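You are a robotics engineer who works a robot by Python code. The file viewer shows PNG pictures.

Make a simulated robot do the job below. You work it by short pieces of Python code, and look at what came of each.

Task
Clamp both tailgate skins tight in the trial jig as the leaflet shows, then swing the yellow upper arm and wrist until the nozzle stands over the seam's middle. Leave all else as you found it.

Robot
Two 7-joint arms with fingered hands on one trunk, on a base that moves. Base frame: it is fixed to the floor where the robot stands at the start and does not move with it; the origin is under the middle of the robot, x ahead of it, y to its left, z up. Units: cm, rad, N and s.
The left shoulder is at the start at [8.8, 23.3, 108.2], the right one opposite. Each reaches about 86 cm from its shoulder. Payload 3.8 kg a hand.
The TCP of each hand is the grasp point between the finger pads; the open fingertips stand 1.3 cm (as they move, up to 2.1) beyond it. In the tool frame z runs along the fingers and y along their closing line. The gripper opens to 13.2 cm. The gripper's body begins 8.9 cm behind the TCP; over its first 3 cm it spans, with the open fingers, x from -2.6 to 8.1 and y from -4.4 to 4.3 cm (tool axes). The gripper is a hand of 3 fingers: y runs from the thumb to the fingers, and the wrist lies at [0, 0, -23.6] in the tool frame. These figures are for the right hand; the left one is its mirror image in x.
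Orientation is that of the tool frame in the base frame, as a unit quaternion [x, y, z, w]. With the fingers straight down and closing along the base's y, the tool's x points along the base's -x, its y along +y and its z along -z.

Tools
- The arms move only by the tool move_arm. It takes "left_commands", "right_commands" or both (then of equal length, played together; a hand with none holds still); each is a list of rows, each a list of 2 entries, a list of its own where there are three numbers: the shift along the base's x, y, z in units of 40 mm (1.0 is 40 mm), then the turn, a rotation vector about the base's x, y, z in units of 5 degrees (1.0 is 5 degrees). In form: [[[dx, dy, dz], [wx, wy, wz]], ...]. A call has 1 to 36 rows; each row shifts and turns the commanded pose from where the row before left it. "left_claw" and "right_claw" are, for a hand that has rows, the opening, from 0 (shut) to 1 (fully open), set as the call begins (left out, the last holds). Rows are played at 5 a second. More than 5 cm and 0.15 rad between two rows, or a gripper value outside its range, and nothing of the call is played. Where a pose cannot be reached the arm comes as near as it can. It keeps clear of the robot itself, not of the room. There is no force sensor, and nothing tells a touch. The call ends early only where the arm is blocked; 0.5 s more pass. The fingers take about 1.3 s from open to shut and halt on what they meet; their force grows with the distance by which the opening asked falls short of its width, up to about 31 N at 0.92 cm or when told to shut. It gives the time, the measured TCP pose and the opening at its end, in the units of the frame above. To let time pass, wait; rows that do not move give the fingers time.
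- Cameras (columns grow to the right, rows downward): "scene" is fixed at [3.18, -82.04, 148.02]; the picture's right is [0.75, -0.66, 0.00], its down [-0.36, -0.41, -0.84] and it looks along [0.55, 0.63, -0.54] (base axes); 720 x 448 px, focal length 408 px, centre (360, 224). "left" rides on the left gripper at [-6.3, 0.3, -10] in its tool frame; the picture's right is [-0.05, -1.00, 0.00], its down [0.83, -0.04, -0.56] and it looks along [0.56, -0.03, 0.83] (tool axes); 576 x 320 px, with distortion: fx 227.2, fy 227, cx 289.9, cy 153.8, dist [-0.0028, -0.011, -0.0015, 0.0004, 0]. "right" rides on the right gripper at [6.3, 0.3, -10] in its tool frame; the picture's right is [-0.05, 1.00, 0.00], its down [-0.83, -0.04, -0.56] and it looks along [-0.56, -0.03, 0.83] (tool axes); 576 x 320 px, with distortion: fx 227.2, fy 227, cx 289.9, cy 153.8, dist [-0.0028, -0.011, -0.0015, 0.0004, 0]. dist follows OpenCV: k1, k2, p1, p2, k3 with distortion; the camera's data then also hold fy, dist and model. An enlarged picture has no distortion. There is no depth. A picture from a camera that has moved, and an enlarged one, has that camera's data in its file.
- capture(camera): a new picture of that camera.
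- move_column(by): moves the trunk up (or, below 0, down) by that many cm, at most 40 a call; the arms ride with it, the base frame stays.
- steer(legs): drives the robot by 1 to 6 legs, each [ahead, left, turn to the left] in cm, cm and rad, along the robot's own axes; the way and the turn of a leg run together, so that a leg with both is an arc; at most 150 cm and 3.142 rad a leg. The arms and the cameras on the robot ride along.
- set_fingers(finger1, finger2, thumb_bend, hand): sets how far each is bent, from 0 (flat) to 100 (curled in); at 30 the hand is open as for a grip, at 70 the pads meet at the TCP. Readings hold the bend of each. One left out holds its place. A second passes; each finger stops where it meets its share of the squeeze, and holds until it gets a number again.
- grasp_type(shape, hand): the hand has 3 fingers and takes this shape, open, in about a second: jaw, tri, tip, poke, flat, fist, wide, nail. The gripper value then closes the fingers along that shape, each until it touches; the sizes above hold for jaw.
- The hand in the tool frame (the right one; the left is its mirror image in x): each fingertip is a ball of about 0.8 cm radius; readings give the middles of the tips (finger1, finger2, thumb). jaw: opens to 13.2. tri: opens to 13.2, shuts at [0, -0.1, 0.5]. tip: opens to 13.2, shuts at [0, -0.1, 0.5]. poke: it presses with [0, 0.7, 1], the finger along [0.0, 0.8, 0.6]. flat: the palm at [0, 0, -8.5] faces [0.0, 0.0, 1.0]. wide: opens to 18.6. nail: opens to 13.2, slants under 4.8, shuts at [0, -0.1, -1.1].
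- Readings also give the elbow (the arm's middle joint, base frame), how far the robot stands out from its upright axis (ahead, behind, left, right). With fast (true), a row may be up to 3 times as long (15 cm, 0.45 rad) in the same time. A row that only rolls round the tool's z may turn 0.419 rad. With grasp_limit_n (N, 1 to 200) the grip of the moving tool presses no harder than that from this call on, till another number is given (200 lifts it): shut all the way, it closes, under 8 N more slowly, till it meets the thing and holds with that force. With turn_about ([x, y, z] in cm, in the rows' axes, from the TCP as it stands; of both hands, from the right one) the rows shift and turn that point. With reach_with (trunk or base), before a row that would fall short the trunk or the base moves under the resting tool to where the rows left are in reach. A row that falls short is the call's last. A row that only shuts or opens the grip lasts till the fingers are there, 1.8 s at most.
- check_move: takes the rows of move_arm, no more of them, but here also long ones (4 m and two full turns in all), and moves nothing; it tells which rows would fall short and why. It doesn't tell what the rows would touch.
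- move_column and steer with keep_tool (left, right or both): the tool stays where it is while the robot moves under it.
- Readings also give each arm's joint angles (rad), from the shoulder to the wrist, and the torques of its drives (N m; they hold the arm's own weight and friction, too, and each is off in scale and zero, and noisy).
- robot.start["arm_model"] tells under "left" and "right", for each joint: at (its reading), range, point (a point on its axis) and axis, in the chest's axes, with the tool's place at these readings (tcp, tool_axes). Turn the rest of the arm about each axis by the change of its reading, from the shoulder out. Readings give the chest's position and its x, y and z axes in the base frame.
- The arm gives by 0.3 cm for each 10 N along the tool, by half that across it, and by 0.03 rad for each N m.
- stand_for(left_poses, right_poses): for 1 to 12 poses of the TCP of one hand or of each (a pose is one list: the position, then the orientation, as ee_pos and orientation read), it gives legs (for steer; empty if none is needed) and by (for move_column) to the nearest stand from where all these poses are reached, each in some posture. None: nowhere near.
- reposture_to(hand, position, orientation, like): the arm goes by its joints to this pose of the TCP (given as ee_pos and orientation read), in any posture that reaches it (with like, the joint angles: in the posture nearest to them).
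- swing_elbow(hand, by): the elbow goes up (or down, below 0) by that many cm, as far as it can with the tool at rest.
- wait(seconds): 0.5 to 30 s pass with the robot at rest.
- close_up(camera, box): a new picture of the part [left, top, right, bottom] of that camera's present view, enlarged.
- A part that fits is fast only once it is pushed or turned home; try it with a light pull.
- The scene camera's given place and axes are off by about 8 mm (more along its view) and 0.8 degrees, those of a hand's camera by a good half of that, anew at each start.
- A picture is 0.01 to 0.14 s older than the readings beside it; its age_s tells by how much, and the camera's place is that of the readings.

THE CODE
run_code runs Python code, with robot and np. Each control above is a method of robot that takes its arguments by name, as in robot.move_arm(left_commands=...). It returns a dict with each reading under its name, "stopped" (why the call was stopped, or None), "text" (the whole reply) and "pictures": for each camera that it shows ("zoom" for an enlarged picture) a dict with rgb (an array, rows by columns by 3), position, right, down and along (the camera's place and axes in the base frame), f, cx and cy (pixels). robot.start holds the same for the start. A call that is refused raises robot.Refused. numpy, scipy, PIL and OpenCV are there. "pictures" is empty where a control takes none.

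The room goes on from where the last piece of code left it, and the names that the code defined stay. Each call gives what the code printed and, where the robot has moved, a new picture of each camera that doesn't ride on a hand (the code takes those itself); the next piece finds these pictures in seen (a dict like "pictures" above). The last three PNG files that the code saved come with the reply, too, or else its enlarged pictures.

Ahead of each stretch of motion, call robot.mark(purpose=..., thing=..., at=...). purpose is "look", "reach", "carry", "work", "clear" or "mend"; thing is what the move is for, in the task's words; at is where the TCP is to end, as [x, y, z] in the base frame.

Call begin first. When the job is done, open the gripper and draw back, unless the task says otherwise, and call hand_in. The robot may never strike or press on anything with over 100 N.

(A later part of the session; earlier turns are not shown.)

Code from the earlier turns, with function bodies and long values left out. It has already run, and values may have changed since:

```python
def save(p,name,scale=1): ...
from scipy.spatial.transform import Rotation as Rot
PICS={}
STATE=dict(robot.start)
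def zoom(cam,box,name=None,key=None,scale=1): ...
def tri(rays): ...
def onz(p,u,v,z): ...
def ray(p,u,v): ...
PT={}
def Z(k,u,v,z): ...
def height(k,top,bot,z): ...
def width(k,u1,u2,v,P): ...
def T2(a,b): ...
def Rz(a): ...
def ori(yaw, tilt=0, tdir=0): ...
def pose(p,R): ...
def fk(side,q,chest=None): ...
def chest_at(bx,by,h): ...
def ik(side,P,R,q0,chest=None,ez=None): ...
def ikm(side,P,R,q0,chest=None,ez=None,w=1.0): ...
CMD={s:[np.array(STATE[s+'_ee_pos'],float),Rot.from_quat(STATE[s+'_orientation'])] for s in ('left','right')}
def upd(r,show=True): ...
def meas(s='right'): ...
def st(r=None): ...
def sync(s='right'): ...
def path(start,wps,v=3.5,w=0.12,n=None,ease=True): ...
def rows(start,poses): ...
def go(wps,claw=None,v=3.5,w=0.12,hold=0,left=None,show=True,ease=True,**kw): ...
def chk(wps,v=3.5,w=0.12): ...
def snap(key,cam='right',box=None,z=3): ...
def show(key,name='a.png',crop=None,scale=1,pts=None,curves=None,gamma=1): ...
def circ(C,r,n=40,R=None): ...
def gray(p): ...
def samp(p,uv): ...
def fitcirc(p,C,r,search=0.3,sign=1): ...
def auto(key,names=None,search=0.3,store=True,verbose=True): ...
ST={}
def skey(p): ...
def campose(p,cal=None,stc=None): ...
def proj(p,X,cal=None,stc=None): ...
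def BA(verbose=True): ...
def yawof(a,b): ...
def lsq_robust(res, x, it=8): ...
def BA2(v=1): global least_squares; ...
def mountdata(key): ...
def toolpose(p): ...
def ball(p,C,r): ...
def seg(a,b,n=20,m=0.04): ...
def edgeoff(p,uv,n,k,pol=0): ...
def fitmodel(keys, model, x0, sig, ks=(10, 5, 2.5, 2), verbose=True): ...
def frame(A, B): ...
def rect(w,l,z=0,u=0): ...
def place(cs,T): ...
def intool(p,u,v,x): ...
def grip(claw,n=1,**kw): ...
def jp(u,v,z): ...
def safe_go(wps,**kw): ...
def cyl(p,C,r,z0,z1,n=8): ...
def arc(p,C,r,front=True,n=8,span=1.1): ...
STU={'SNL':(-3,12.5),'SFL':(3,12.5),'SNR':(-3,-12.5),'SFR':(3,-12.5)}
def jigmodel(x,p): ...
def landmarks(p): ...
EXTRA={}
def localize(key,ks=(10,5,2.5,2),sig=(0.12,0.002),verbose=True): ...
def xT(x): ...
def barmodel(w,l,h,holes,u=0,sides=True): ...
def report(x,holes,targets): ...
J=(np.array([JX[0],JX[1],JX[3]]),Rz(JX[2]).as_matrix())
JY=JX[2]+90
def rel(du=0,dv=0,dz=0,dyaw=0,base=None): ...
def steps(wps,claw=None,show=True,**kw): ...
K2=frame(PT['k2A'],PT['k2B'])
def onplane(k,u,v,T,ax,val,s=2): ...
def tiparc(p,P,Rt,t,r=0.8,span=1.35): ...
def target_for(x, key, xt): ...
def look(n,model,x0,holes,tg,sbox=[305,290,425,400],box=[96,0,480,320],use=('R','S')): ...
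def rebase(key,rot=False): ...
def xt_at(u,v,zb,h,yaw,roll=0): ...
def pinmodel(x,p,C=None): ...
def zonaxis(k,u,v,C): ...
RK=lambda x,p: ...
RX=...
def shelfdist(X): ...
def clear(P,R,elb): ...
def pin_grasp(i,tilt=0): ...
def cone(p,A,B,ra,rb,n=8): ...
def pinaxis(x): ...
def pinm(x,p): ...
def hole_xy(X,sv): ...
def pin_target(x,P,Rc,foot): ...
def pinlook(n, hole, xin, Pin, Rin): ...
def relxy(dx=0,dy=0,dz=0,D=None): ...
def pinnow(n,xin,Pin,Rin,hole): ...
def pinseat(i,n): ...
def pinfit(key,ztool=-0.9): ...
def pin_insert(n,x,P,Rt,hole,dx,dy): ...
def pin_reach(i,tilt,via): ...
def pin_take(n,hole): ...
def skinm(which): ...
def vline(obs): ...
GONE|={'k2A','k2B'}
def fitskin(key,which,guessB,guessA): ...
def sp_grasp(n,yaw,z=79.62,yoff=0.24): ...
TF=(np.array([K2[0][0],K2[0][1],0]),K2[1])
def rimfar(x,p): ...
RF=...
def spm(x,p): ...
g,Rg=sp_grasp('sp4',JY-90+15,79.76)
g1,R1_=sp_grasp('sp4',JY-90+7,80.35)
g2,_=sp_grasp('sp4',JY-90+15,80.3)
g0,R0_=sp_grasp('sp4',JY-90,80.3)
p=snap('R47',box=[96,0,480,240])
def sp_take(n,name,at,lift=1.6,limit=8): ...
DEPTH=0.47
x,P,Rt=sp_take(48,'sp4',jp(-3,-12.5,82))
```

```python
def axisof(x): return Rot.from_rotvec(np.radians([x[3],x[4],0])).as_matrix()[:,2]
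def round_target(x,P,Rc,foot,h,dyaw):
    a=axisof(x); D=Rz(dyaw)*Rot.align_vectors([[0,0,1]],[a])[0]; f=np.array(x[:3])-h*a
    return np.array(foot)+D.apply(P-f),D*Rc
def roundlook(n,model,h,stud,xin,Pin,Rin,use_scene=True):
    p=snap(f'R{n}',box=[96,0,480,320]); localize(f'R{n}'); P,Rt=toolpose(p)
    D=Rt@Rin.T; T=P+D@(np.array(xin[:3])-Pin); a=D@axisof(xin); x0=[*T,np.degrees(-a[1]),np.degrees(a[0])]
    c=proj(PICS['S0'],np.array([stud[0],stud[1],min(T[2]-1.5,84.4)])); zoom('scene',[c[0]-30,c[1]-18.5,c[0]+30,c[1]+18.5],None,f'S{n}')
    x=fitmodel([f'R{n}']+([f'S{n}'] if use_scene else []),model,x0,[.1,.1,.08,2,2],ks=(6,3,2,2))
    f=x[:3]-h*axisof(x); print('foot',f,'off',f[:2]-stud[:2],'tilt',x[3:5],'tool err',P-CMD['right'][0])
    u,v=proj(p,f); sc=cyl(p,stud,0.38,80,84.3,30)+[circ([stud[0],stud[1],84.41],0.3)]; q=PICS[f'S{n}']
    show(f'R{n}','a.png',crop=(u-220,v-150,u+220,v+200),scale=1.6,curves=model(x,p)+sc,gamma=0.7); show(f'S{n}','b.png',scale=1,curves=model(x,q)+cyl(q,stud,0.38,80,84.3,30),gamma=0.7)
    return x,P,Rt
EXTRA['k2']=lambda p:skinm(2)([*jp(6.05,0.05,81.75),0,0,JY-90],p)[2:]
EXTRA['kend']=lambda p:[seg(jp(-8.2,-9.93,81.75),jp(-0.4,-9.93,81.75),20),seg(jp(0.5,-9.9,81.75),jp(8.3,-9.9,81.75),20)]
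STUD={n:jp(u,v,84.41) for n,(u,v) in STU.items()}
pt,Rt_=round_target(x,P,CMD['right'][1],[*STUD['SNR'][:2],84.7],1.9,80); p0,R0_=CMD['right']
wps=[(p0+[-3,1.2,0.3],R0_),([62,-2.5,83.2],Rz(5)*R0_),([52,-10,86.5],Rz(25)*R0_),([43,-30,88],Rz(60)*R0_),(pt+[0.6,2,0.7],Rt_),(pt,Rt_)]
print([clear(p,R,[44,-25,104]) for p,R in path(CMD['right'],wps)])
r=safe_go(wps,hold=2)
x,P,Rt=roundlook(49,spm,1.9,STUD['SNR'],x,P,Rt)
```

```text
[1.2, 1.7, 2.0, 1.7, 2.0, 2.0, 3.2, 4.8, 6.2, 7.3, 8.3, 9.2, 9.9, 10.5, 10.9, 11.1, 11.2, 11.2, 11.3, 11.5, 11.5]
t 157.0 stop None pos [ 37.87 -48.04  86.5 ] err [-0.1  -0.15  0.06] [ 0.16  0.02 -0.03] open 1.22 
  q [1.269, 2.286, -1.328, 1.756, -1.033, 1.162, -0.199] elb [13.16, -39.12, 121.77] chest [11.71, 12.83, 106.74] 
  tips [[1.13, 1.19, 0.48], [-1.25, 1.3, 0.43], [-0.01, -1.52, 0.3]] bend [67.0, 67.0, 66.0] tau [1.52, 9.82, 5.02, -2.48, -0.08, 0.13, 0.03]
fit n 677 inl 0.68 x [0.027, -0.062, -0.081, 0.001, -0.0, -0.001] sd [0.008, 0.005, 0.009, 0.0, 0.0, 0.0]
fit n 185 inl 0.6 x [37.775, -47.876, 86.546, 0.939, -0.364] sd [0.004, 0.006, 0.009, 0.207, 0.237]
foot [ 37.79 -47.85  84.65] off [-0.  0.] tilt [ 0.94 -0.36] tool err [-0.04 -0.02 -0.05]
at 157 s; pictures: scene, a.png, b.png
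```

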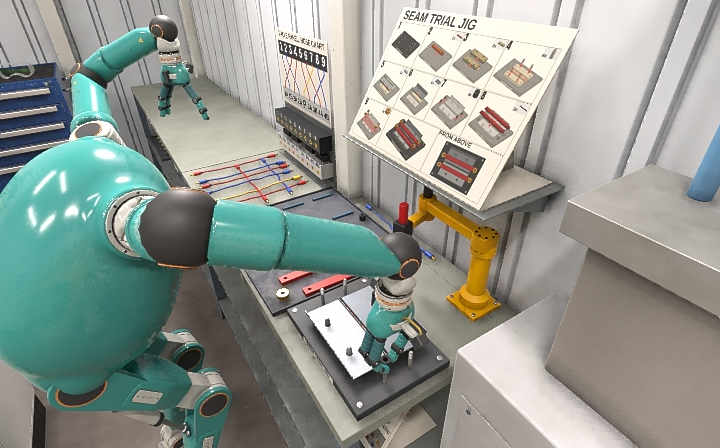

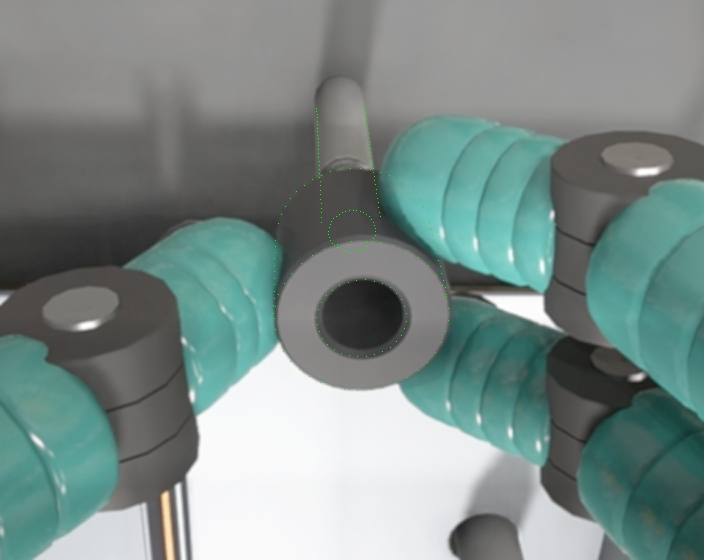

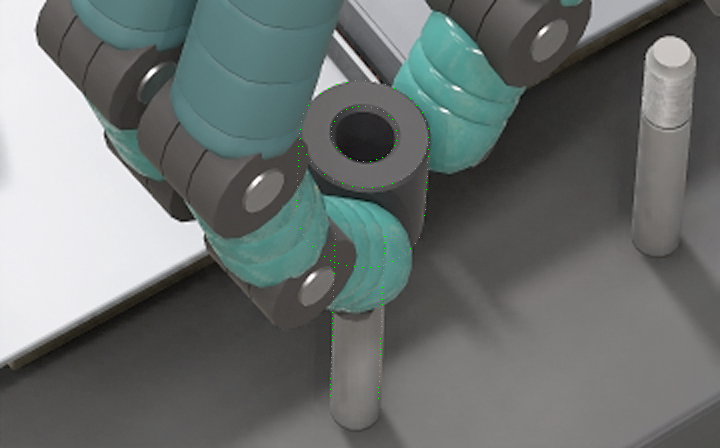

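```python
def sp_put(n,x,P,Rt,dx,dy):
    f=x[:3]-1.9*axisof(x); tt=Rt.T@(x[:3]-P); d1=f[2]-83.7
    steps([relxy(dx,dy,-d1*a) for a in(0.25,0.5,0.75,1.0)],show=False)
    p=snap(f'R{n}',box=[192,107,384,213]); P2,R2=toolpose(p); c=fitcirc(p,P2+R2@tt,0.97,0.4,-1); c2=fitcirc(p,P2+R2@tt,0.48,0.4,1); print('moved px',c['d'],c2['d'],c2['inl'],'z err',meas()[0][2]-CMD['right'][0][2])
    if np.abs(c2['d']).max()>7: show(f'R{n}','c.png',scale=1.2,curves=[circ(P2+R2@tt,0.5)]); print('CHECK'); return False
    d2=83.7-80.1; steps([relxy(0,0,-d2*a) for a in(0.15,0.42,0.7,0.9,1.0)]); grip(2.2/13.2); return True
ok=sp_put(50,x,P,Rt,0.0,0.0); assert ok
g,Rg=sp_grasp('sp3',JY-90+21,79.72); p0,R0_=CMD['right']
wps=[(p0+[0,0,3],R0_),(p0+[0.3,1,5.2],R0_),([44,-30,87.5],ori(65)),([54,-8,86],ori(35)),([65,0,83.4],Rg),(g+[-1.5,0.1,2.6],Rg),(g+[0,0,1.9],Rg),(g,Rg)]
print([clear(p,R,[44,-25,104]) for p,R in path(CMD['right'],wps)])
robot.mark(purpose='reach',thing='second spacer',at=g.tolist())
r=safe_go(wps,hold=1,v=3.8)
zoom('scene',[350,340,440,396],'b.png','S51',1.2)
EXTRA['sp3']=lambda p:spm([*PT['sp3'],0,0],p)
p=snap('R51',box=[96,0,480,240]); localize('R51',ks=(14,8,4,2)); P,Rt=toolpose(p); print(P-g,Rt.T@(np.array([*PT['sp3'][:2],79.72])-P)); show('R51','a.png',scale=0.6,curves=landmarks(p))
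```

```text
moved px [ 0.75 -1.78] [ 0.82 -0.27] 0.75 z err -0.05143432284380367
t 159.6 stop None pos [ 37.9  -48.01  81.92] err [-0.07 -0.12  0.03] [ 0.24 -0.06 -0.11] open 1.22 
  q [1.225, 2.225, -1.393, 1.765, -1.056, 1.037, -0.185] elb [14.69, -39.84, 120.76] chest [11.71, 12.83, 106.74] 
  tips [[1.13, 1.19, 0.48], [-1.25, 1.3, 0.43], [-0.01, -1.52, 0.3]] bend [67.0, 67.0, 66.0] tau [2.21, 10.32, 4.46, -2.55, -0.01, -0.05, 0.0]
t 160.8 stop None pos [ 37.91 -48.01  81.92] err [-0.06 -0.12  0.03] [ 0.24 -0.06 -0.11] open 2.28 
  q [1.225, 2.224, -1.393, 1.765, -1.056, 1.035, -0.185] elb [14.69, -39.84, 120.76] chest [11.71, 12.83, 106.74] 
  tips [[1.26, 1.88, 0.46], [-1.24, 1.96, 0.5], [-0.08, -2.01, 0.36]] bend [64.0, 63.0, 63.0] tau [2.49, 10.76, 4.43, -2.48, 0.0, 0.05, 0.0]
[11.6, 11.6, 11.4, 11.3, 11.1, 10.8, 10.3, 9.7, 9.0, 8.3, 7.6, 6.7, 5.8, 4.6, 3.3, 1.9, 1.9, 1.8, 1.7, 1.7, 1.7, 2.1, 3.0]
t 165.8 stop None pos [73.7  -0.5  80.15] err [-0.24 -0.1  -0.04] [ 0.01 -0.11  0.06] open 2.32 
  q [1.822, 0.634, -1.059, 0.908, -1.791, 1.621, 1.993] elb [48.05, -16.01, 103.01] chest [11.74, 12.73, 106.62] 
  tips [[1.26, 1.88, 0.46], [-1.24, 1.96, 0.5], [-0.08, -2.01, 0.36]] bend [64.0, 63.0, 63.0] tau [17.63, 5.2, 4.44, 1.22, -0.01, -0.01, 0.05]
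fit n 178 inl 0.69 x [0.365, -0.136, -0.245, -0.0, -0.0, 0.0] sd [0.018, 0.023, 0.024, 0.002, 0.002, 0.001]
[ 0.11 -0.12 -0.38] [0.08 0.38 0.09]
at 166 s; pictures: scene, b.png, a.png
```

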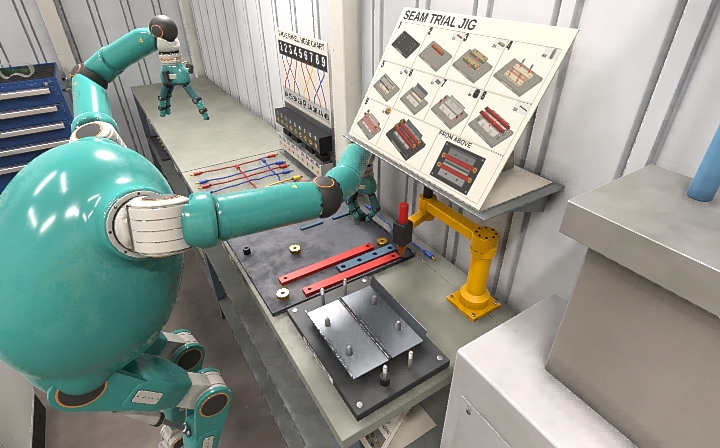

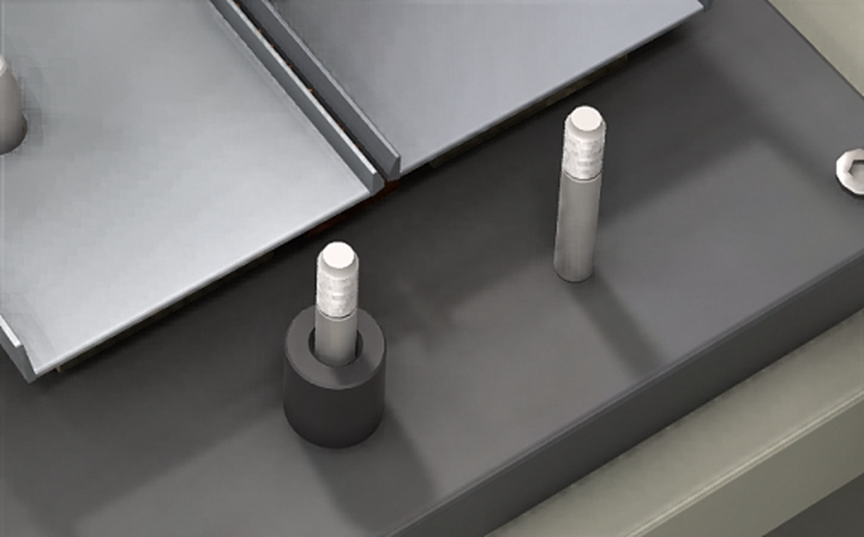

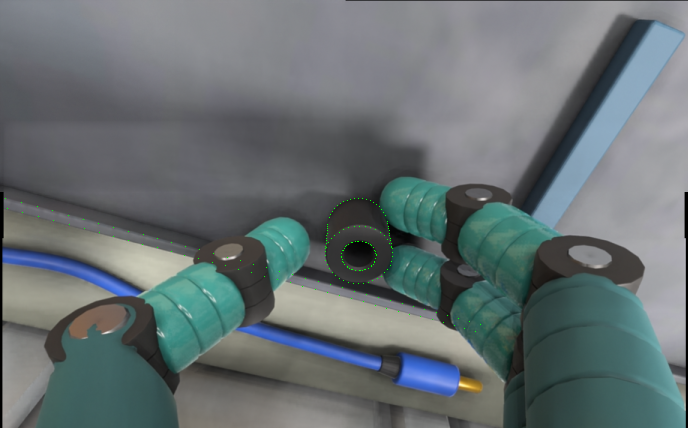

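```python
ST[skey(PICS['R51'])]=np.zeros(6); DEPTH=0.55
x,P,Rt=sp_take(52,'sp3',jp(3,12.5,82)); assert 1.0<STATE['right_opening']<1.8 and max(abs(x[3]),abs(x[4]))<7
pt,Rt_=round_target(x,P,CMD['right'][1],[*STUD['SFL'][:2],84.7],1.9,52); p0,R0_=CMD['right']
wps=[(p0+[-3,0.3,0.3],R0_),([62,-1.5,83.2],Rz(5)*R0_),([52,-11,86.5],Rz(30)*R0_),(pt+[0.8,2.2,0.8],Rt_),(pt,Rt_)]
print([clear(p,R,[44,-25,104]) for p,R in path(CMD['right'],wps)])
r=safe_go(wps,hold=2)
x,P,Rt=roundlook(53,spm,1.9,STUD['SFL'],x,P,Rt)
```

```text
t 168.0 stop None pos [73.7  -0.51 80.15] err [-0.24 -0.11 -0.04] [ 0.13 -0.1  -0.06] open 1.32 
  q [1.822, 0.635, -1.058, 0.908, -1.791, 1.621, 1.993] elb [48.05, -16.01, 103.01] chest [11.74, 12.72, 106.62] 
  tips [[1.16, 1.18, 0.53], [-1.27, 1.3, 0.53], [-0.01, -1.52, 0.36]] bend [68.0, 67.0, 66.0] tau [18.0, 4.58, 4.58, 1.09, 0.02, 0.02, -0.01]
fit n 85 inl 0.69 x [73.667, -0.252, 82.034, -1.599, -0.469] sd [0.01, 0.003, 0.017, 0.193, 0.18]
top in tool [ 0.02  0.16 -0.3 ] open 1.32
[2.1, 2.4, 2.1, 2.0, 2.2, 2.2, 2.6, 3.9, 5.0, 5.6, 5.8, 6.0, 6.4, 6.7]
t 172.2 stop None pos [ 47.47 -24.19  86.28] err [-0.12 -0.12 -0.02] [-0.04 -0.1  -0.19] open 1.22 
  q [1.229, 1.834, -0.754, 2.136, -1.356, 1.431, 1.157] elb [23.9, -41.54, 113.67] chest [11.7, 12.8, 106.75] 
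  tips [[1.16, 1.18, 0.53], [-1.21, 1.43, 0.48], [0.0, -1.51, 0.3]] bend [67.0, 67.0, 66.0] tau [7.09, 8.3, 5.47, -0.91, -0.05, 0.12, 0.04]
fit n 414 inl 0.63 x [-0.029, -0.06, -0.136, 0.002, 0.002, -0.002] sd [0.008, 0.009, 0.009, 0.001, 0.0, 0.0]
fit n 200 inl 0.56 x [47.309, -23.947, 86.434, -2.324, -0.467] sd [0.005, 0.007, 0.01, 0.202, 0.231]
foot [ 47.32 -24.02  84.54] off [-0.11 -0.01] tilt [-2.32 -0.47] tool err [-0.11 -0.04 -0.09]
at 172 s; pictures: scene, c.png, a.png, b.png
```

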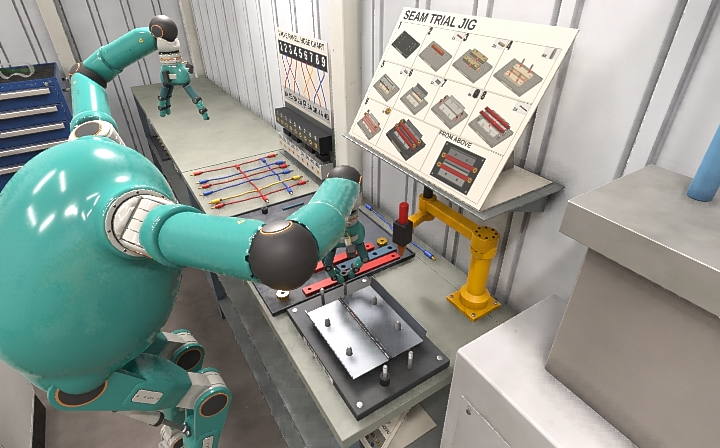

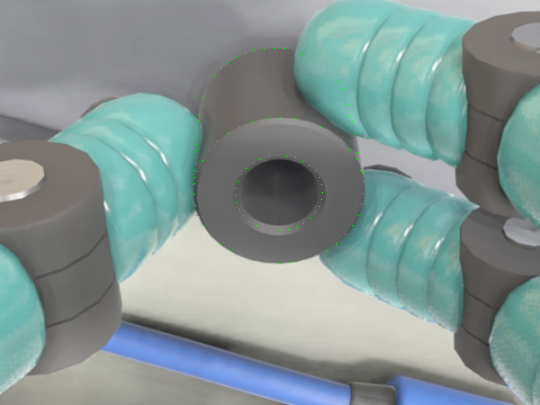

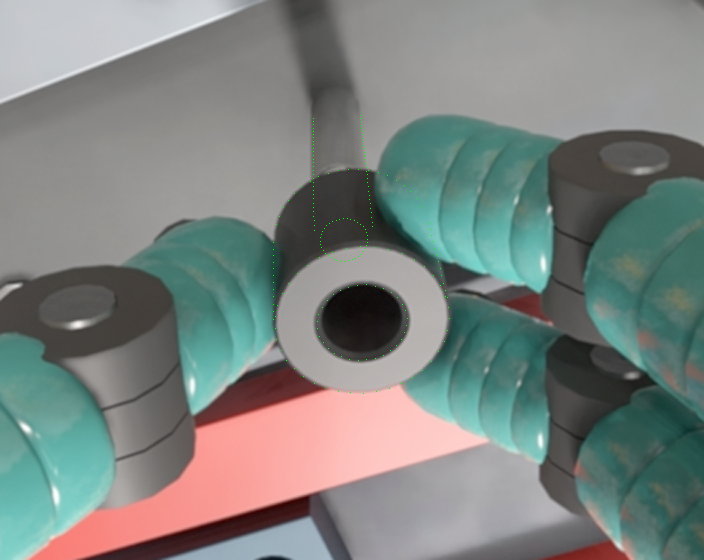

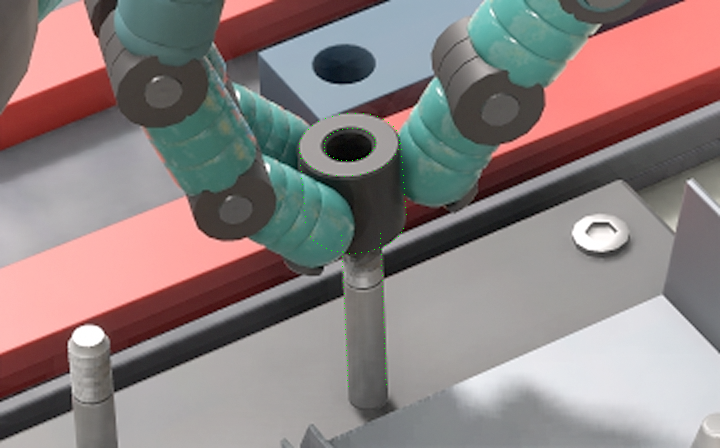

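```python
ok=sp_put(54,x,P,Rt,0.06,-0.02); assert ok
g,Rg=sp_grasp('sp1',75,79.72); p0,R0_=CMD['right']
wps=[(p0+[0,0,3],R0_),(p0+[-0.2,1,5],R0_),([43,-8,86],ori(70)),(g+[0.4,-2,3.0],Rg),(g+[0,0,1.9],Rg),(g,Rg)]
robot.mark(purpose='reach',thing='third spacer',at=g.tolist())
r=safe_go(wps,hold=1,v=3.8)
zoom('scene',[300,262,390,318],'b.png','S55',1.2)
def sp_seen(n,name):
    p=snap(f'R{n}',box=[96,0,480,240]); P,Rt=toolpose(p)
    f=fitcirc(p,PT[name],0.5,0.5,1); q=onz(p,*f['uv'],PT[name][2]); print('spacer top in tool',Rt.T@(q-P)); show(f'R{n}','a.png',scale=0.5,curves=spm([*q,0,0],p))
sp_seen(55,'sp1')
```

```text
moved px [-0.39 -0.45] [-0.56 -0.71] 0.825 z err -0.07329685745528991
t 174.7 stop None pos [ 47.55 -24.15  81.83] err [-0.1  -0.06 -0.03] [-0.04 -0.1  -0.19] open 1.22 
  q [1.155, 1.784, -0.799, 2.138, -1.456, 1.351, 1.178] elb [24.46, -41.57, 111.94] chest [11.71, 12.78, 106.75] 
  tips [[1.16, 1.18, 0.53], [-1.17, 1.31, 0.5], [0.0, -1.51, 0.3]] bend [68.0, 67.0, 66.0] tau [6.55, 8.78, 5.45, -0.44, 0.23, -0.06, 0.01]
t 175.8 stop None pos [ 47.54 -24.14  81.83] err [-0.11 -0.05 -0.03] [-0.04 -0.1  -0.19] open 2.17 
  q [1.155, 1.784, -0.799, 2.138, -1.456, 1.351, 1.178] elb [24.46, -41.57, 111.94] chest [11.7, 12.8, 106.75] 
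  tips [[1.21, 1.78, 0.5], [-1.18, 1.86, 0.48], [0.01, -1.88, 0.39]] bend [64.0, 64.0, 63.0] tau [6.91, 9.14, 5.44, -0.69, 0.04, 0.07, 0.0]
t 178.8 stop None pos [38.34  8.24 80.17] err [-0.14 -0.09 -0.02] [0.02 0.16 0.05] open 2.18 
  q [1.689, 0.74, -1.176, 2.349, -1.731, 1.707, 2.206] elb [46.61, -20.27, 99.98] chest [11.71, 12.79, 106.71] 
  tips [[1.08, 1.9, 0.48], [-1.18, 1.86, 0.48], [0.05, -1.98, 0.33]] bend [64.0, 63.0, 64.0] tau [11.3, 3.03, 5.11, 1.18, 0.01, -0.07, -0.05]
spacer top in tool [ 0.05  0.14 -0.21]
at 179 s; pictures: scene, b.png, a.png
```

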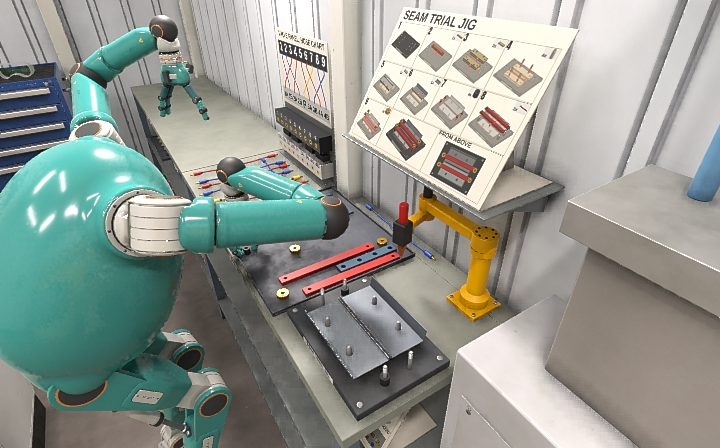

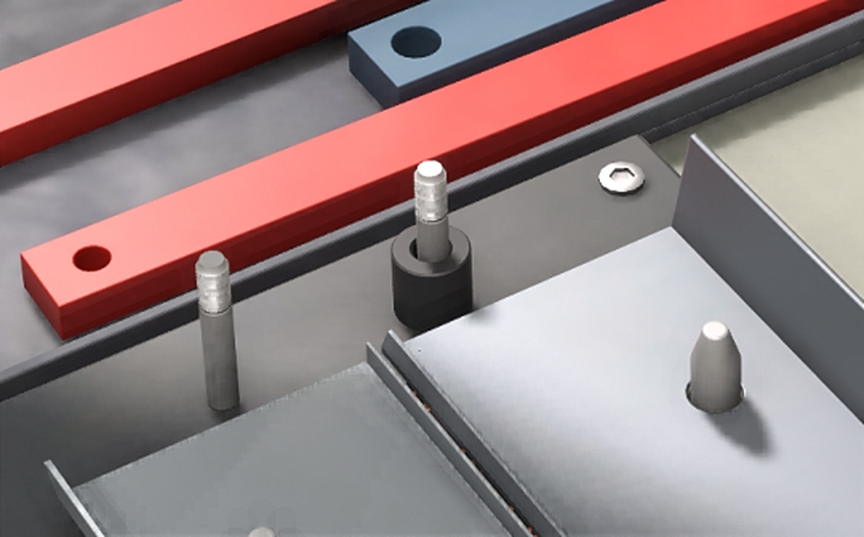

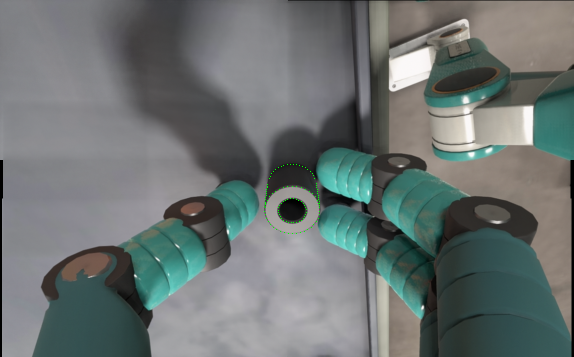

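```python
x,P,Rt=sp_take(56,'sp1',jp(-3,12.5,82)); assert 1.0<STATE['right_opening']<1.8 and max(abs(x[3]),abs(x[4]))<7
pt,Rt_=round_target(x,P,CMD['right'][1],[*STUD['SNL'][:2],84.75],1.9,-7); p0,R0_=CMD['right']
wps=[(p0+[1.2,-2,1.5],R0_),([43.5,-8,86],Rz(-3)*R0_),(pt+[0.8,3.5,0.8],Rt_),(pt,Rt_)]
r=safe_go(wps,hold=2)
x,P,Rt=roundlook(57,spm,1.9,STUD['SNL'],x,P,Rt)
```

```text
t 180.8 stop None pos [38.35  8.23 80.2 ] err [-0.13 -0.1   0.01] [0.09 0.07 0.05] open 1.27 
  q [1.688, 0.742, -1.175, 2.351, -1.731, 1.707, 2.206] elb [46.61, -20.27, 99.98] chest [11.71, 12.8, 106.71] 
  tips [[1.18, 1.45, 0.51], [-1.18, 1.41, 0.5], [0.02, -1.37, 0.32]] bend [67.0, 67.0, 66.0] tau [11.86, 2.54, 5.05, 0.86, 0.03, 0.01, 0.0]
fit n 83 inl 0.67 x [38.27, 8.366, 81.811, -2.754, -1.771] sd [0.004, 0.009, 0.017, 0.168, 0.25]
top in tool [-0.05  0.29 -0.14] open 1.27
t 184.7 stop None pos [ 41.69 -23.37  86.47] err [-0.06 -0.1  -0.03] [ 0.13 -0.04 -0.11] open 1.16 
  q [1.276, 2.066, -0.883, 2.334, -1.25, 1.241, 1.068] elb [18.52, -40.98, 118.74] chest [11.86, 12.8, 106.76] 
  tips [[1.17, 1.35, 0.55], [-1.26, 1.27, 0.38], [0.02, -1.38, 0.38]] bend [67.0, 67.0, 67.0] tau [4.88, 8.16, 4.78, -1.22, 0.13, 0.06, -0.05]
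fit n 445 inl 0.66 x [-0.074, -0.036, 0.085, 0.001, 0.001, -0.0] sd [0.007, 0.006, 0.009, 0.0, 0.0, 0.0]
fit n 204 inl 0.5 x [41.532, -23.25, 86.658, 2.945, 1.265] sd [0.005, 0.008, 0.011, 0.205, 0.234]
foot [ 41.49 -23.15  84.76] off [-0.01 -0.03] tilt [2.95 1.27] tool err [-0.04 -0.03 -0.04]
at 185 s; pictures: scene, c.png, a.png, b.png
```

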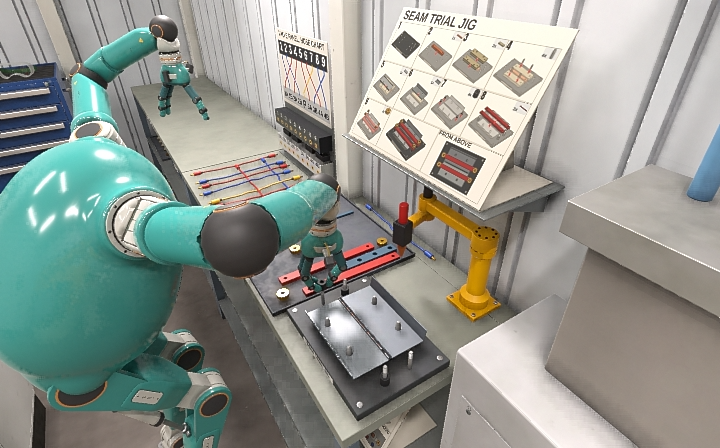

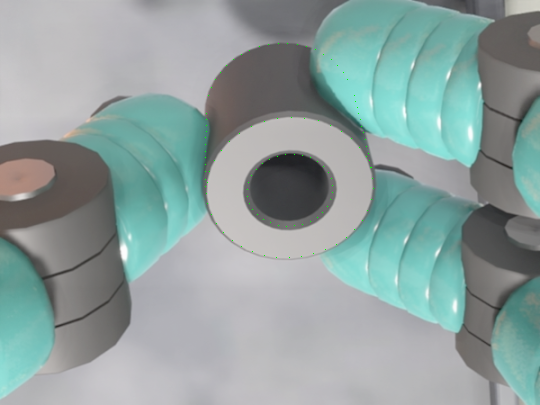

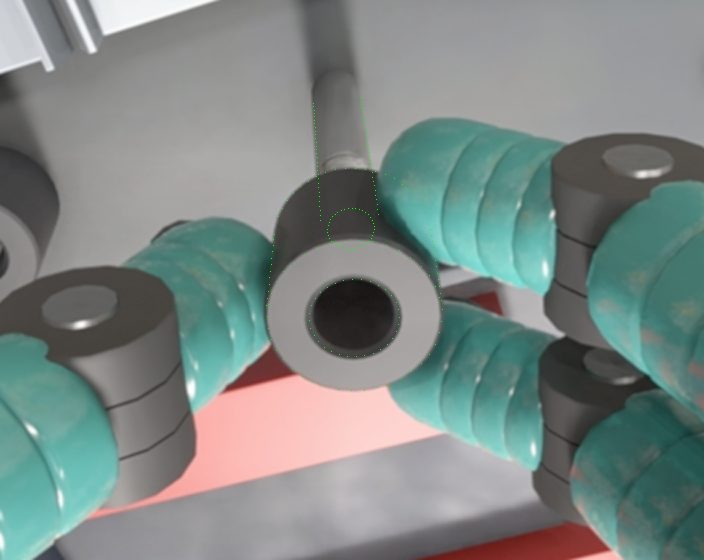

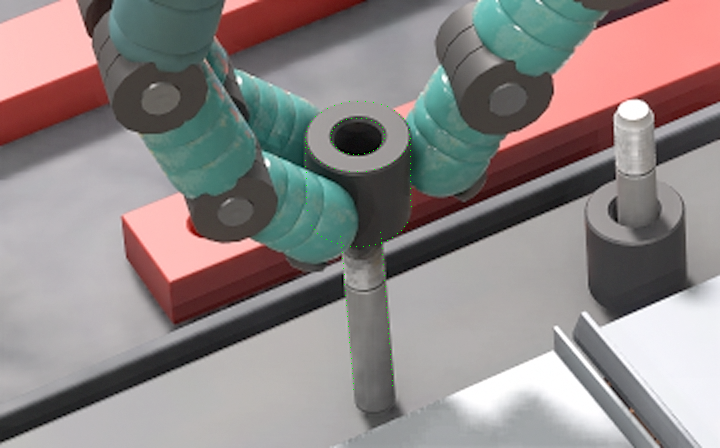

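```python
def sp_put(n,x,P,Rt,dx,dy):
    f=x[:3]-1.9*axisof(x); tt=Rt.T@(x[:3]-P); d1=f[2]-83.7; p0,R0_=CMD['right']; rv=Rot.align_vectors([[0,0,1]],[axisof(x)])[0].as_rotvec()*0.85; ws=[]
    for a in(0.25,0.5,0.75,1.0):
        D=Rot.from_rotvec(rv*min(1,2*a)); ws.append((f+D.apply(P-f)+(p0-P)+[dx,dy,-d1*a],D*R0_))
    steps(ws,show=False)
    p=snap(f'R{n}',box=[192,107,384,213]); P2,R2=toolpose(p); c2=fitcirc(p,P2+R2@tt,0.48,0.4,1); print('moved px',c2['d'],c2['inl'],'z err',meas()[0][2]-CMD['right'][0][2])
    if np.abs(c2['d']).max()>7: show(f'R{n}','c.png',scale=1.2,curves=[circ(P2+R2@tt,0.5)]); print('CHECK'); return False
    d2=83.7-80.1; steps([relxy(0,0,-d2*a) for a in(0.15,0.42,0.7,0.9,1.0)]); grip(2.2/13.2); return True
ok=sp_put(58,x,P,Rt,0.0,0.02); assert ok
g,Rg=sp_grasp('sp2',150,79.72); p0,R0_=CMD['right']
wps=[(p0+[0,0,3],R0_),(p0+[0.6,1.5,5],ori(72)),([47,-4,86],ori(105)),(g+[-0.5,-2.5,3.0],Rg),(g+[0,0,1.9],Rg),(g,Rg)]
robot.mark(purpose='reach',thing='fourth spacer',at=g.tolist())
r=safe_go(wps,hold=1,v=3.8)
zoom('scene',[300,262,390,318],'b.png','S59',1)
sp_seen(59,'sp2')
```

```text
moved px [-0.15 -0.5 ] 0.8 z err -0.06833234795558951
t 187.3 stop None pos [ 41.73 -23.24  81.77] err [ 0.01 -0.06 -0.08] [0.16 0.2  0.08] open 1.16 
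  q [1.189, 1.983, -0.92, 2.372, -1.449, 1.178, 1.187] elb [20.57, -41.29, 116.55] chest [11.85, 12.8, 106.76] 
  tips [[1.17, 1.35, 0.55], [-1.26, 1.27, 0.38], [0.02, -1.38, 0.38]] bend [67.0, 67.0, 67.0] tau [4.59, 8.01, 4.49, -0.91, 0.04, -0.01, 0.02]
t 188.6 stop None pos [ 41.73 -23.22  81.8 ] err [ 0.01 -0.04 -0.05] [ 0.31  0.17 -0.01] open 2.02 
  q [1.189, 1.984, -0.92, 2.372, -1.447, 1.178, 1.185] elb [20.57, -41.29, 116.55] chest [11.84, 12.8, 106.76] 
  tips [[1.21, 1.94, 0.54], [-1.14, 1.77, 0.51], [-0.01, -2.07, 0.42]] bend [64.0, 64.0, 64.0] tau [4.75, 8.49, 4.54, -0.85, 0.02, 0.04, 0.0]
t 192.7 stop None pos [53.07 24.4  80.1 ] err [-0.01 -0.12 -0.09] [ 0.03  0.11 -0.02] open 2.13 
  q [1.929, 0.318, -1.239, 1.421, -1.71, 1.611, 0.454] elb [48.1, -5.01, 103.0] chest [11.77, 12.74, 106.65] 
  tips [[1.21, 1.94, 0.54], [-1.24, 1.82, 0.51], [0.0, -1.92, 0.44]] bend [64.0, 64.0, 64.0] tau [14.61, 2.87, 5.63, 0.98, -0.03, -0.32, 0.05]
spacer top in tool [ 0.03  0.21 -0.19]
at 193 s; pictures: scene, b.png, a.png
```

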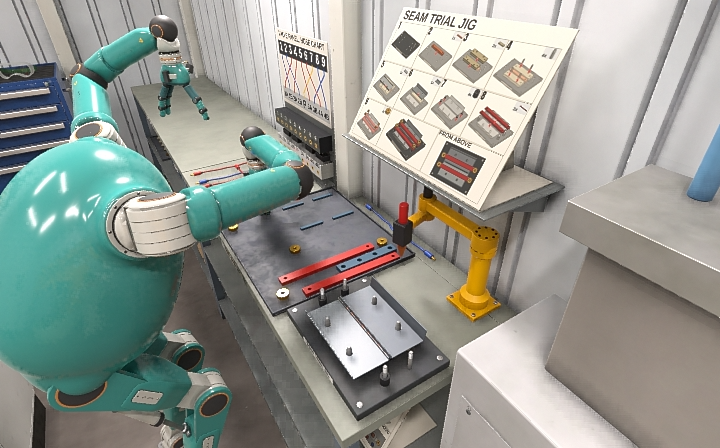

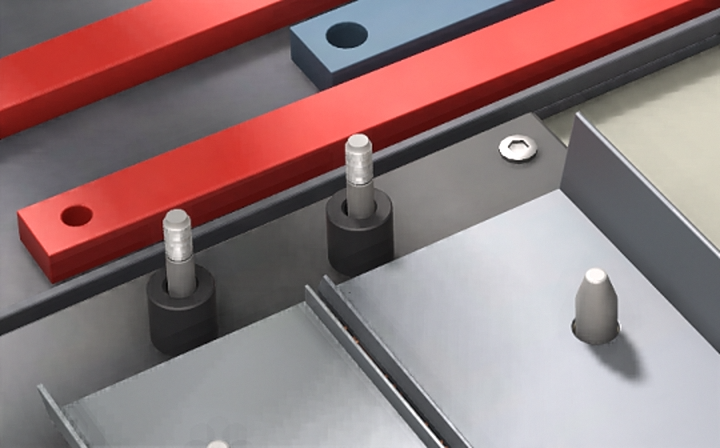

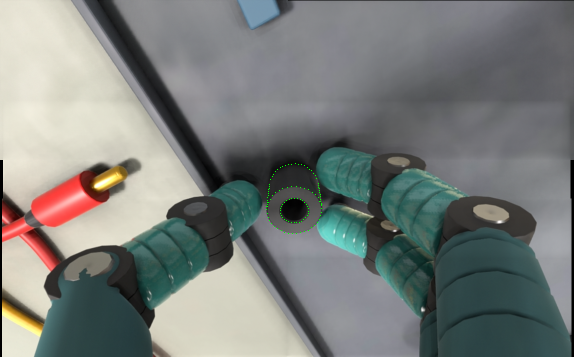

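```python
x,P,Rt=sp_take(60,'sp2',jp(3,-12.5,82)); assert 1.0<STATE['right_opening']<1.8 and max(abs(x[3]),abs(x[4]))<7
x[3:5]*=0.3
pt,Rt_=round_target(x,P,CMD['right'][1],[*STUD['SFR'][:2],84.75],1.9,86); p0,R0_=CMD['right']
wps=[(p0+[-0.5,-2.5,1.5],R0_),([48,-4,86.5],Rz(30)*R0_),([45.5,-30,88],Rz(65)*R0_),(pt+[0.3,3,0.9],Rt_),(pt,Rt_)]
r=safe_go(wps,hold=2,v=3.8)
x,P,Rt=roundlook(61,spm,1.9,STUD['SFR'],x,P,Rt)
```

```text
t 194.8 stop None pos [53.07 24.43 80.05] err [-0.01 -0.09 -0.14] [ 0.03  0.11 -0.02] open 1.35 
  q [1.929, 0.316, -1.241, 1.419, -1.71, 1.611, 0.454] elb [48.16, -4.84, 103.05] chest [11.78, 12.75, 106.65] 
  tips [[1.2, 1.27, 0.51], [-1.21, 1.27, 0.51], [0.01, -1.44, 0.34]] bend [67.0, 67.0, 66.0] tau [15.27, 2.98, 5.89, 0.65, -0.01, -0.01, 0.01]
fit n 81 inl 0.57 x [52.955, 24.379, 81.957, 1.252, -1.078] sd [0.009, 0.006, 0.019, 0.226, 0.185]
top in tool [-0.    0.18 -0.23] open 1.35
t 200.6 stop None pos [ 43.63 -48.76  86.3 ] err [ 0.05 -0.12 -0.12] [-0.05 -0.12 -0.05] open 1.24 
  q [1.306, 2.155, -1.26, 1.644, -1.117, 1.194, -2.733] elb [15.83, -40.72, 119.45] chest [11.77, 12.77, 106.64] 
  tips [[1.2, 1.27, 0.51], [-1.21, 1.27, 0.51], [0.01, -1.44, 0.34]] bend [67.0, 67.0, 66.0] tau [3.19, 10.63, 5.47, -2.23, -0.07, -0.1, 0.05]
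fit n 129 inl 0.81 x [-0.028, 0.026, -0.056, -0.0, -0.001, -0.001] sd [0.019, 0.025, 0.015, 0.002, 0.001, 0.0]
fit n 192 inl 0.6 x [43.804, -48.771, 86.501, 0.494, 1.196] sd [0.003, 0.003, 0.004, 0.215, 0.215]
foot [ 43.76 -48.75  84.6 ] off [ 0.04 -0.02] tilt [0.49 1.2 ] tool err [ 0.06 -0.03 -0.07]
at 201 s; pictures: scene, c.png, a.png, b.png
```

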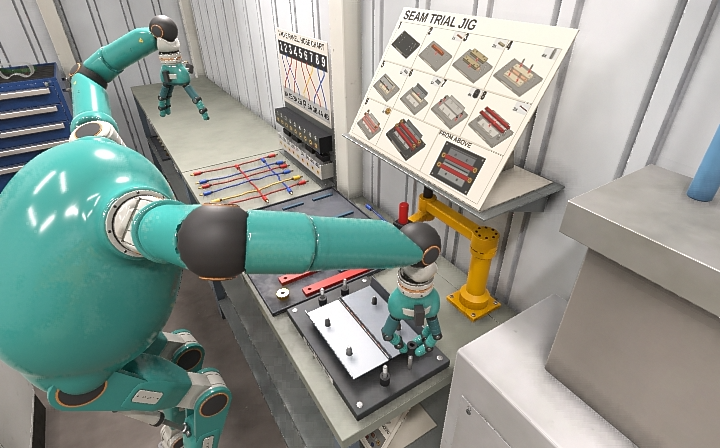

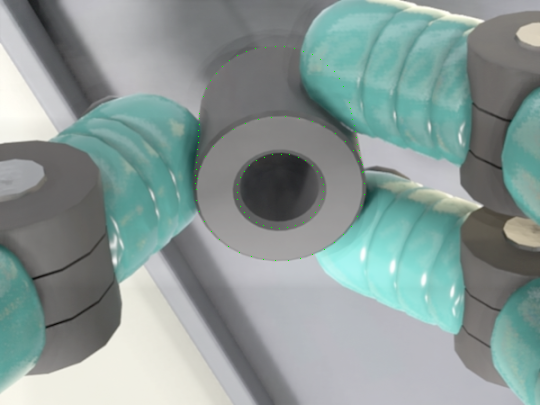

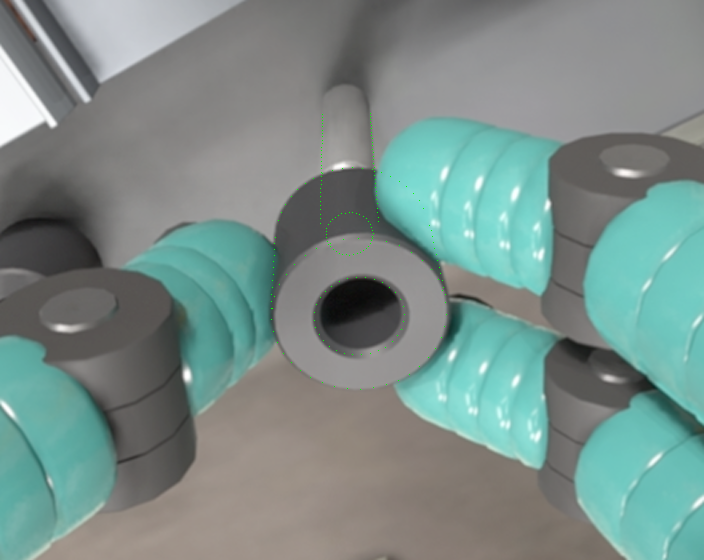

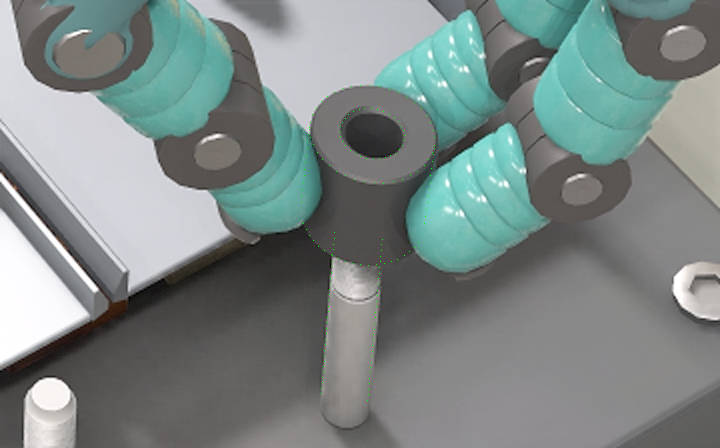

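```python
ok=sp_put(62,x,P,Rt,-0.01,0.01); assert ok
T1=frame(PT['r1N'],PT['r1F']); T2_=frame(PT['r2N'],PT['r2F'])
ks=['S_t3','S_wr','R14','R21','R25','R29','R5','R1']
xr=fitmodel(ks,lambda x,p:place(rect(x[0],x[1],x[2],x[3]),T2_),[2.37,28,0,0],[.2,.2,.05,.1],ks=(6,3,2))
xq=fitmodel(ks+['R10'],lambda x,p:place(rect(x[0],x[1],x[2],x[3]),T1),[2.37,28,0,0],[.2,.2,.05,.1],ks=(6,3,2))
JF=(np.array([J[0][0],J[0][1],0]),J[1]); tj=lambda X:JF[1].T@(np.array(X)-JF[0])
def rimr(x,p): return place([seg((-12,x[0],x[2]),(28,x[0],x[2]),90),seg((-12,x[1],x[2]),(28,x[1],x[2]),90)],JF)
RR=fitmodel(['R14','R21','R25','R29','S_t3','R1'],rimr,[17.35,17.0,79.1],[.3,.3,.1],ks=(8,4,2))
for nm,T in(('r1',T1),('r2',T2_)): print(nm,[tj(T[0]+T[1]@np.array([a*1.185,b*14,0])) for b in(1,-1) for a in(1,-1)],tj(T[0]))
print('rack',tj(RX[:3]),RX[4:6],'nut4',tj(PT['nut4']),'nut3',tj(PT['nut3']),'nut2',tj(PT['nut2']))
hb=fitmodel(['S_t3','R5','R8'],lambda x,p:place([seg((1.185,-10,-x[0]),(1.185,14,-x[0]),40),seg((-1.185,14,-x[0]),(1.185,14,-x[0]))],T1),[1.15],[.2],ks=(4,2))
show('R14','a.png',crop=(500,0,1100,900),scale=1,curves=rimr(RR,PICS['R14'])+place(rect(2.37,28),T2_)+RK(RX,PICS['R14']))
```

```text
moved px [-1.19 -1.74] 0.475 z err -0.015489896953624793
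t 203.1 stop None pos [ 43.44 -48.75  81.88] err [-0.1  -0.14 -0.04] [-0.18  0.22 -0.05] open 1.24 
  q [1.255, 2.117, -1.325, 1.672, -1.14, 1.051, -2.714] elb [17.11, -41.38, 118.63] chest [11.76, 12.77, 106.64] 
  tips [[1.2, 1.27, 0.51], [-1.21, 1.27, 0.51], [0.05, -1.48, 0.26]] bend [67.0, 67.0, 66.0] tau [3.32, 10.33, 4.7, -2.32, -0.05, -0.13, 0.04]
t 204.3 stop None pos [ 43.45 -48.74  81.9 ] err [-0.09 -0.13 -0.02] [-0.18  0.22 -0.05] open 2.23 
  q [1.255, 2.117, -1.325, 1.672, -1.14, 1.051, -2.714] elb [17.11, -41.38, 118.63] chest [11.76, 12.77, 106.64] 
  tips [[1.22, 1.97, 0.51], [-1.24, 1.79, 0.53], [0.13, -1.99, 0.35]] bend [64.0, 64.0, 63.0] tau [3.64, 10.81, 4.84, -2.37, 0.02, -0.02, -0.01]
fit n 610 inl 0.89 x [2.381, 28.005, 0.011, -0.021] sd [0.004, 0.007, 0.003, 0.002]
fit n 661 inl 0.85 x [2.376, 27.974, 0.009, -0.008] sd [0.004, 0.009, 0.003, 0.002]
fit n 587 inl 0.52 x [17.309, 17.051, 78.905] sd [0.003, 0.003, 0.006]
r1 [array([-8.11, 27.34, 79.52]), array([-8.1 , 24.97, 79.52]), array([19.89, 27.43, 79.52]), array([19.9 , 25.06, 79.52])] [ 5.9  26.2  79.52]
r2 [array([-4.73, 20.38, 79.52]), array([-4.77, 18.01, 79.52]), array([23.27, 19.9 , 79.52]), array([23.23, 17.53, 79.52])] [ 9.25 18.96 79.52]
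rack [15.5  22.   79.73] [ 2.79 17.79] nut4 [-9.49 21.06 79.92] nut3 [23.   25.82 79.91] nut2 [ 0.63 36.2  79.92]
fit n 99 inl 0.95 x [1.087] sd [0.006]
at 204 s; pictures: scene, a.png
```

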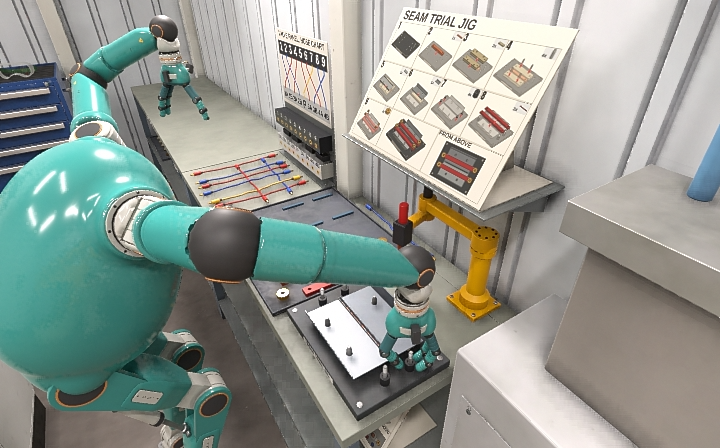

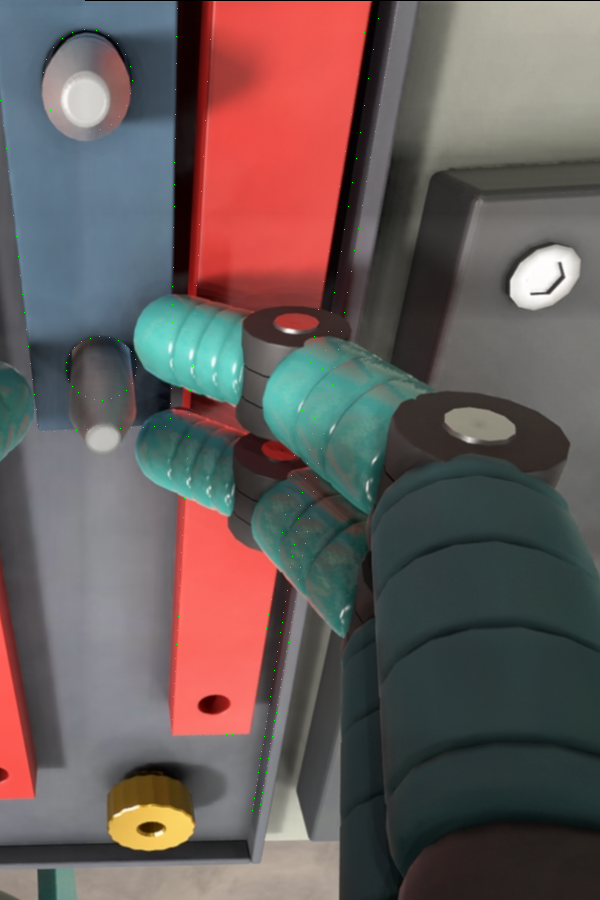

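```python
fj=lambda u,v,z: jp(u,v,z)
tests=[('r1',fj(5.5,26.2,80),ori(-8.5)),('r2c',fj(1.25,20,80),ori(-15)),('drag0',fj(-3.25,19.2,80),ori(81.5)),('drag1',fj(-11.2,21.4,80),ori(81.5)),('nut4',fj(-9.5,24,80),ori(120)),('nut3',[69.2,-13.8,80],ori(100)),('nut1',[40.7,21.8,80],ori(120)),('SNL',fj(-3,12.5,84),ori(81.5)),('SFR',fj(3,-12.5,84),ori(81.5)),('bar',fj(3,0,88),ori(81.5))]
for b in [(7.4,12.7,0),(0.5,12.7,0),(-1,12.7,0),(0,18,0)]:
    ch=chest_at(*b); out=[]
    for nm,p,R in tests:
        ez=104 if p[1]>-20 else 113
        q,e,pts=ik('right',np.array(p,float),R,np.array([1.5,1.2,-1.0,1.9,-1.6,1.6,2.0]),ch,ez=ez)
        out.append(f"{nm}:j4 {q[3]:.2f} j7 {q[6]:.2f}"+(f"!{e:.1f}" if e>0.1 else ''))
    print(b,' | '.join(out))
```

```text
(7.4, 12.7, 0) r1:j4 2.10 j7 2.84 | r2c:j4 2.26 j7 2.88 | drag0:j4 2.42 j7 1.26 | drag1:j4 2.48 j7 1.37!3.7 | nut4:j4 2.48 j7 0.80!2.6 | nut3:j4 1.29 j7 0.44 | nut1:j4 1.90 j7 1.40 | SNL:j4 2.39 j7 0.97 | SFR:j4 1.63 j7 0.04 | bar:j4 1.97 j7 0.46
(0.5, 12.7, 0) r1:j4 1.82 j7 2.68 | r2c:j4 2.01 j7 2.76 | drag0:j4 2.18 j7 1.15 | drag1:j4 2.47 j7 1.40 | nut4:j4 2.40 j7 0.78 | nut3:j4 0.74 j7 0.16 | nut1:j4 1.70 j7 1.17 | SNL:j4 2.16 j7 0.92 | SFR:j4 1.38 j7 0.02 | bar:j4 1.71 j7 0.43
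(-1, 12.7, 0) r1:j4 1.75 j7 2.64 | r2c:j4 1.95 j7 2.73 | drag0:j4 2.13 j7 1.12 | drag1:j4 2.42 j7 1.37 | nut4:j4 2.35 j7 0.74 | nut3:j4 0.52 j7 0.04 | nut1:j4 1.65 j7 1.12 | SNL:j4 2.11 j7 0.90 | SFR:j4 1.34 j7 0.01 | bar:j4 1.67 j7 0.42
(0, 18, 0) r1:j4 1.78 j7 2.54 | r2c:j4 1.94 j7 2.59 | drag0:j4 2.10 j7 0.97 | drag1:j4 2.40 j7 1.18 | nut4:j4 2.36 j7 0.57 | nut3:j4 0.61 j7 0.00 | nut1:j4 1.85 j7 1.16 | SNL:j4 2.03 j7 0.73 | SFR:j4 1.14 j7 -0.19 | bar:j4 1.54 j7 0.26
at 204 s; pictures: none, as the robot has not moved
```

```python
y1=yawof(PT['r1F'],PT['r1N']); Rg=ori(y1); g=T1[0].copy(); g[:2]+=-0.5*J[1][:2,0]; g[2]=79.93
robot.mark(purpose='reach',thing='first red clamp bar',at=g.tolist())
p0,R0_=CMD['right']; go([(p0+[0,0,3],R0_),(p0+[1.5,4,5.6],Rz(-12)*R0_)],v=2.5,show=False)
b0=np.array(STATE['chest position']); r=robot.steer(legs=[[-7.1,1.3,0]]); upd(r,False); print(STATE['robot x, y, heading'],STATE['chest position'],r['stopped'])
sync('left'); pm,Rm=meas(); print(pm-CMD['right'][0],np.degrees((Rm*CMD['right'][1].inv()).as_rotvec())); CMD['right'][0]=pm+np.array([0.08,0.1,0.02])
wps=[([42,-33,87.8],ori(170)),([47,-21,87.5],ori(85)),(g+[-0.6,-1.2,5],ori(y1+12)),(g+[0,0,3.2],Rg),(g+[0,0,2.2],Rg)]
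ps=path(CMD['right'],wps,v=3.5,w=0.22); print(len(ps),[clear(p,R,[30,-35,108]) for p,R in ps])
t=robot.check_move(right_commands=rows(CMD['right'],ps))['text']; print(t); assert 'every row' in t
steps(ps+[ps[-1]],claw=3.1/13.2,fast=True,grasp_limit_n=200)
p=snap('R63'); localize('R63',ks=(14,8,4,2)); P,Rt=toolpose(p); print(P-CMD['right'][0],[tj(P+Rt@np.array(t)) for t in STATE['right_fingertips']]); show('R63','a.png',scale=0.7,curves=landmarks(p))
zoom('scene',[290,275,440,400],'b.png','S63',1.5)
```

```text
[0.39, 14.04, -0.002] [4.65, 14.01, 106.71] None
[-7.29  1.25  0.05] [-0.19 -0.06 -0.21]
21 [14.3, 13.8, 13.0, 12.3, 11.6, 11.1, 10.6, 10.2, 9.7, 9.3, 8.8, 8.4, 8.0, 7.5, 7.1, 6.7, 6.4, 6.1, 5.9, 6.1, 6.7]
every row is in reach
right fingertips at the last pose, as now bent (base frame): [[50.9, -8.9, 81.5], [53.3, -9.4, 81.5], [51.5, -13.0, 81.6]]
t 211.9 stop None pos [ 51.75 -11.02  81.93] err [-0.09 -0.2  -0.2 ] [ 0.34 -0.03 -0.15] open 3.21 
  q [1.593, 1.264, -1.037, 1.82, -1.602, 1.569, 2.641] elb [31.6, -33.03, 105.62] chest [4.57, 14.02, 106.74] 
  tips [[1.18, 2.37, 0.48], [-1.24, 2.28, 0.49], [0.02, -2.48, 0.42]] bend [61.0, 61.0, 60.0] tau [11.86, 6.17, 6.04, 0.14, 0.05, -0.06, -0.04]
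fit n 430 inl 0.77 x [-0.05, -0.015, 0.049, 0.0, 0.002, -0.0] sd [0.007, 0.012, 0.008, 0.001, 0.0, 0.0]
[ 0.02 -0.08 -0.14] [array([ 4.25, 28.5 , 81.53]), array([ 6.67, 28.41, 81.52]), array([ 5.41, 23.65, 81.56])]
at 212 s; pictures: scene, a.png, b.png
```

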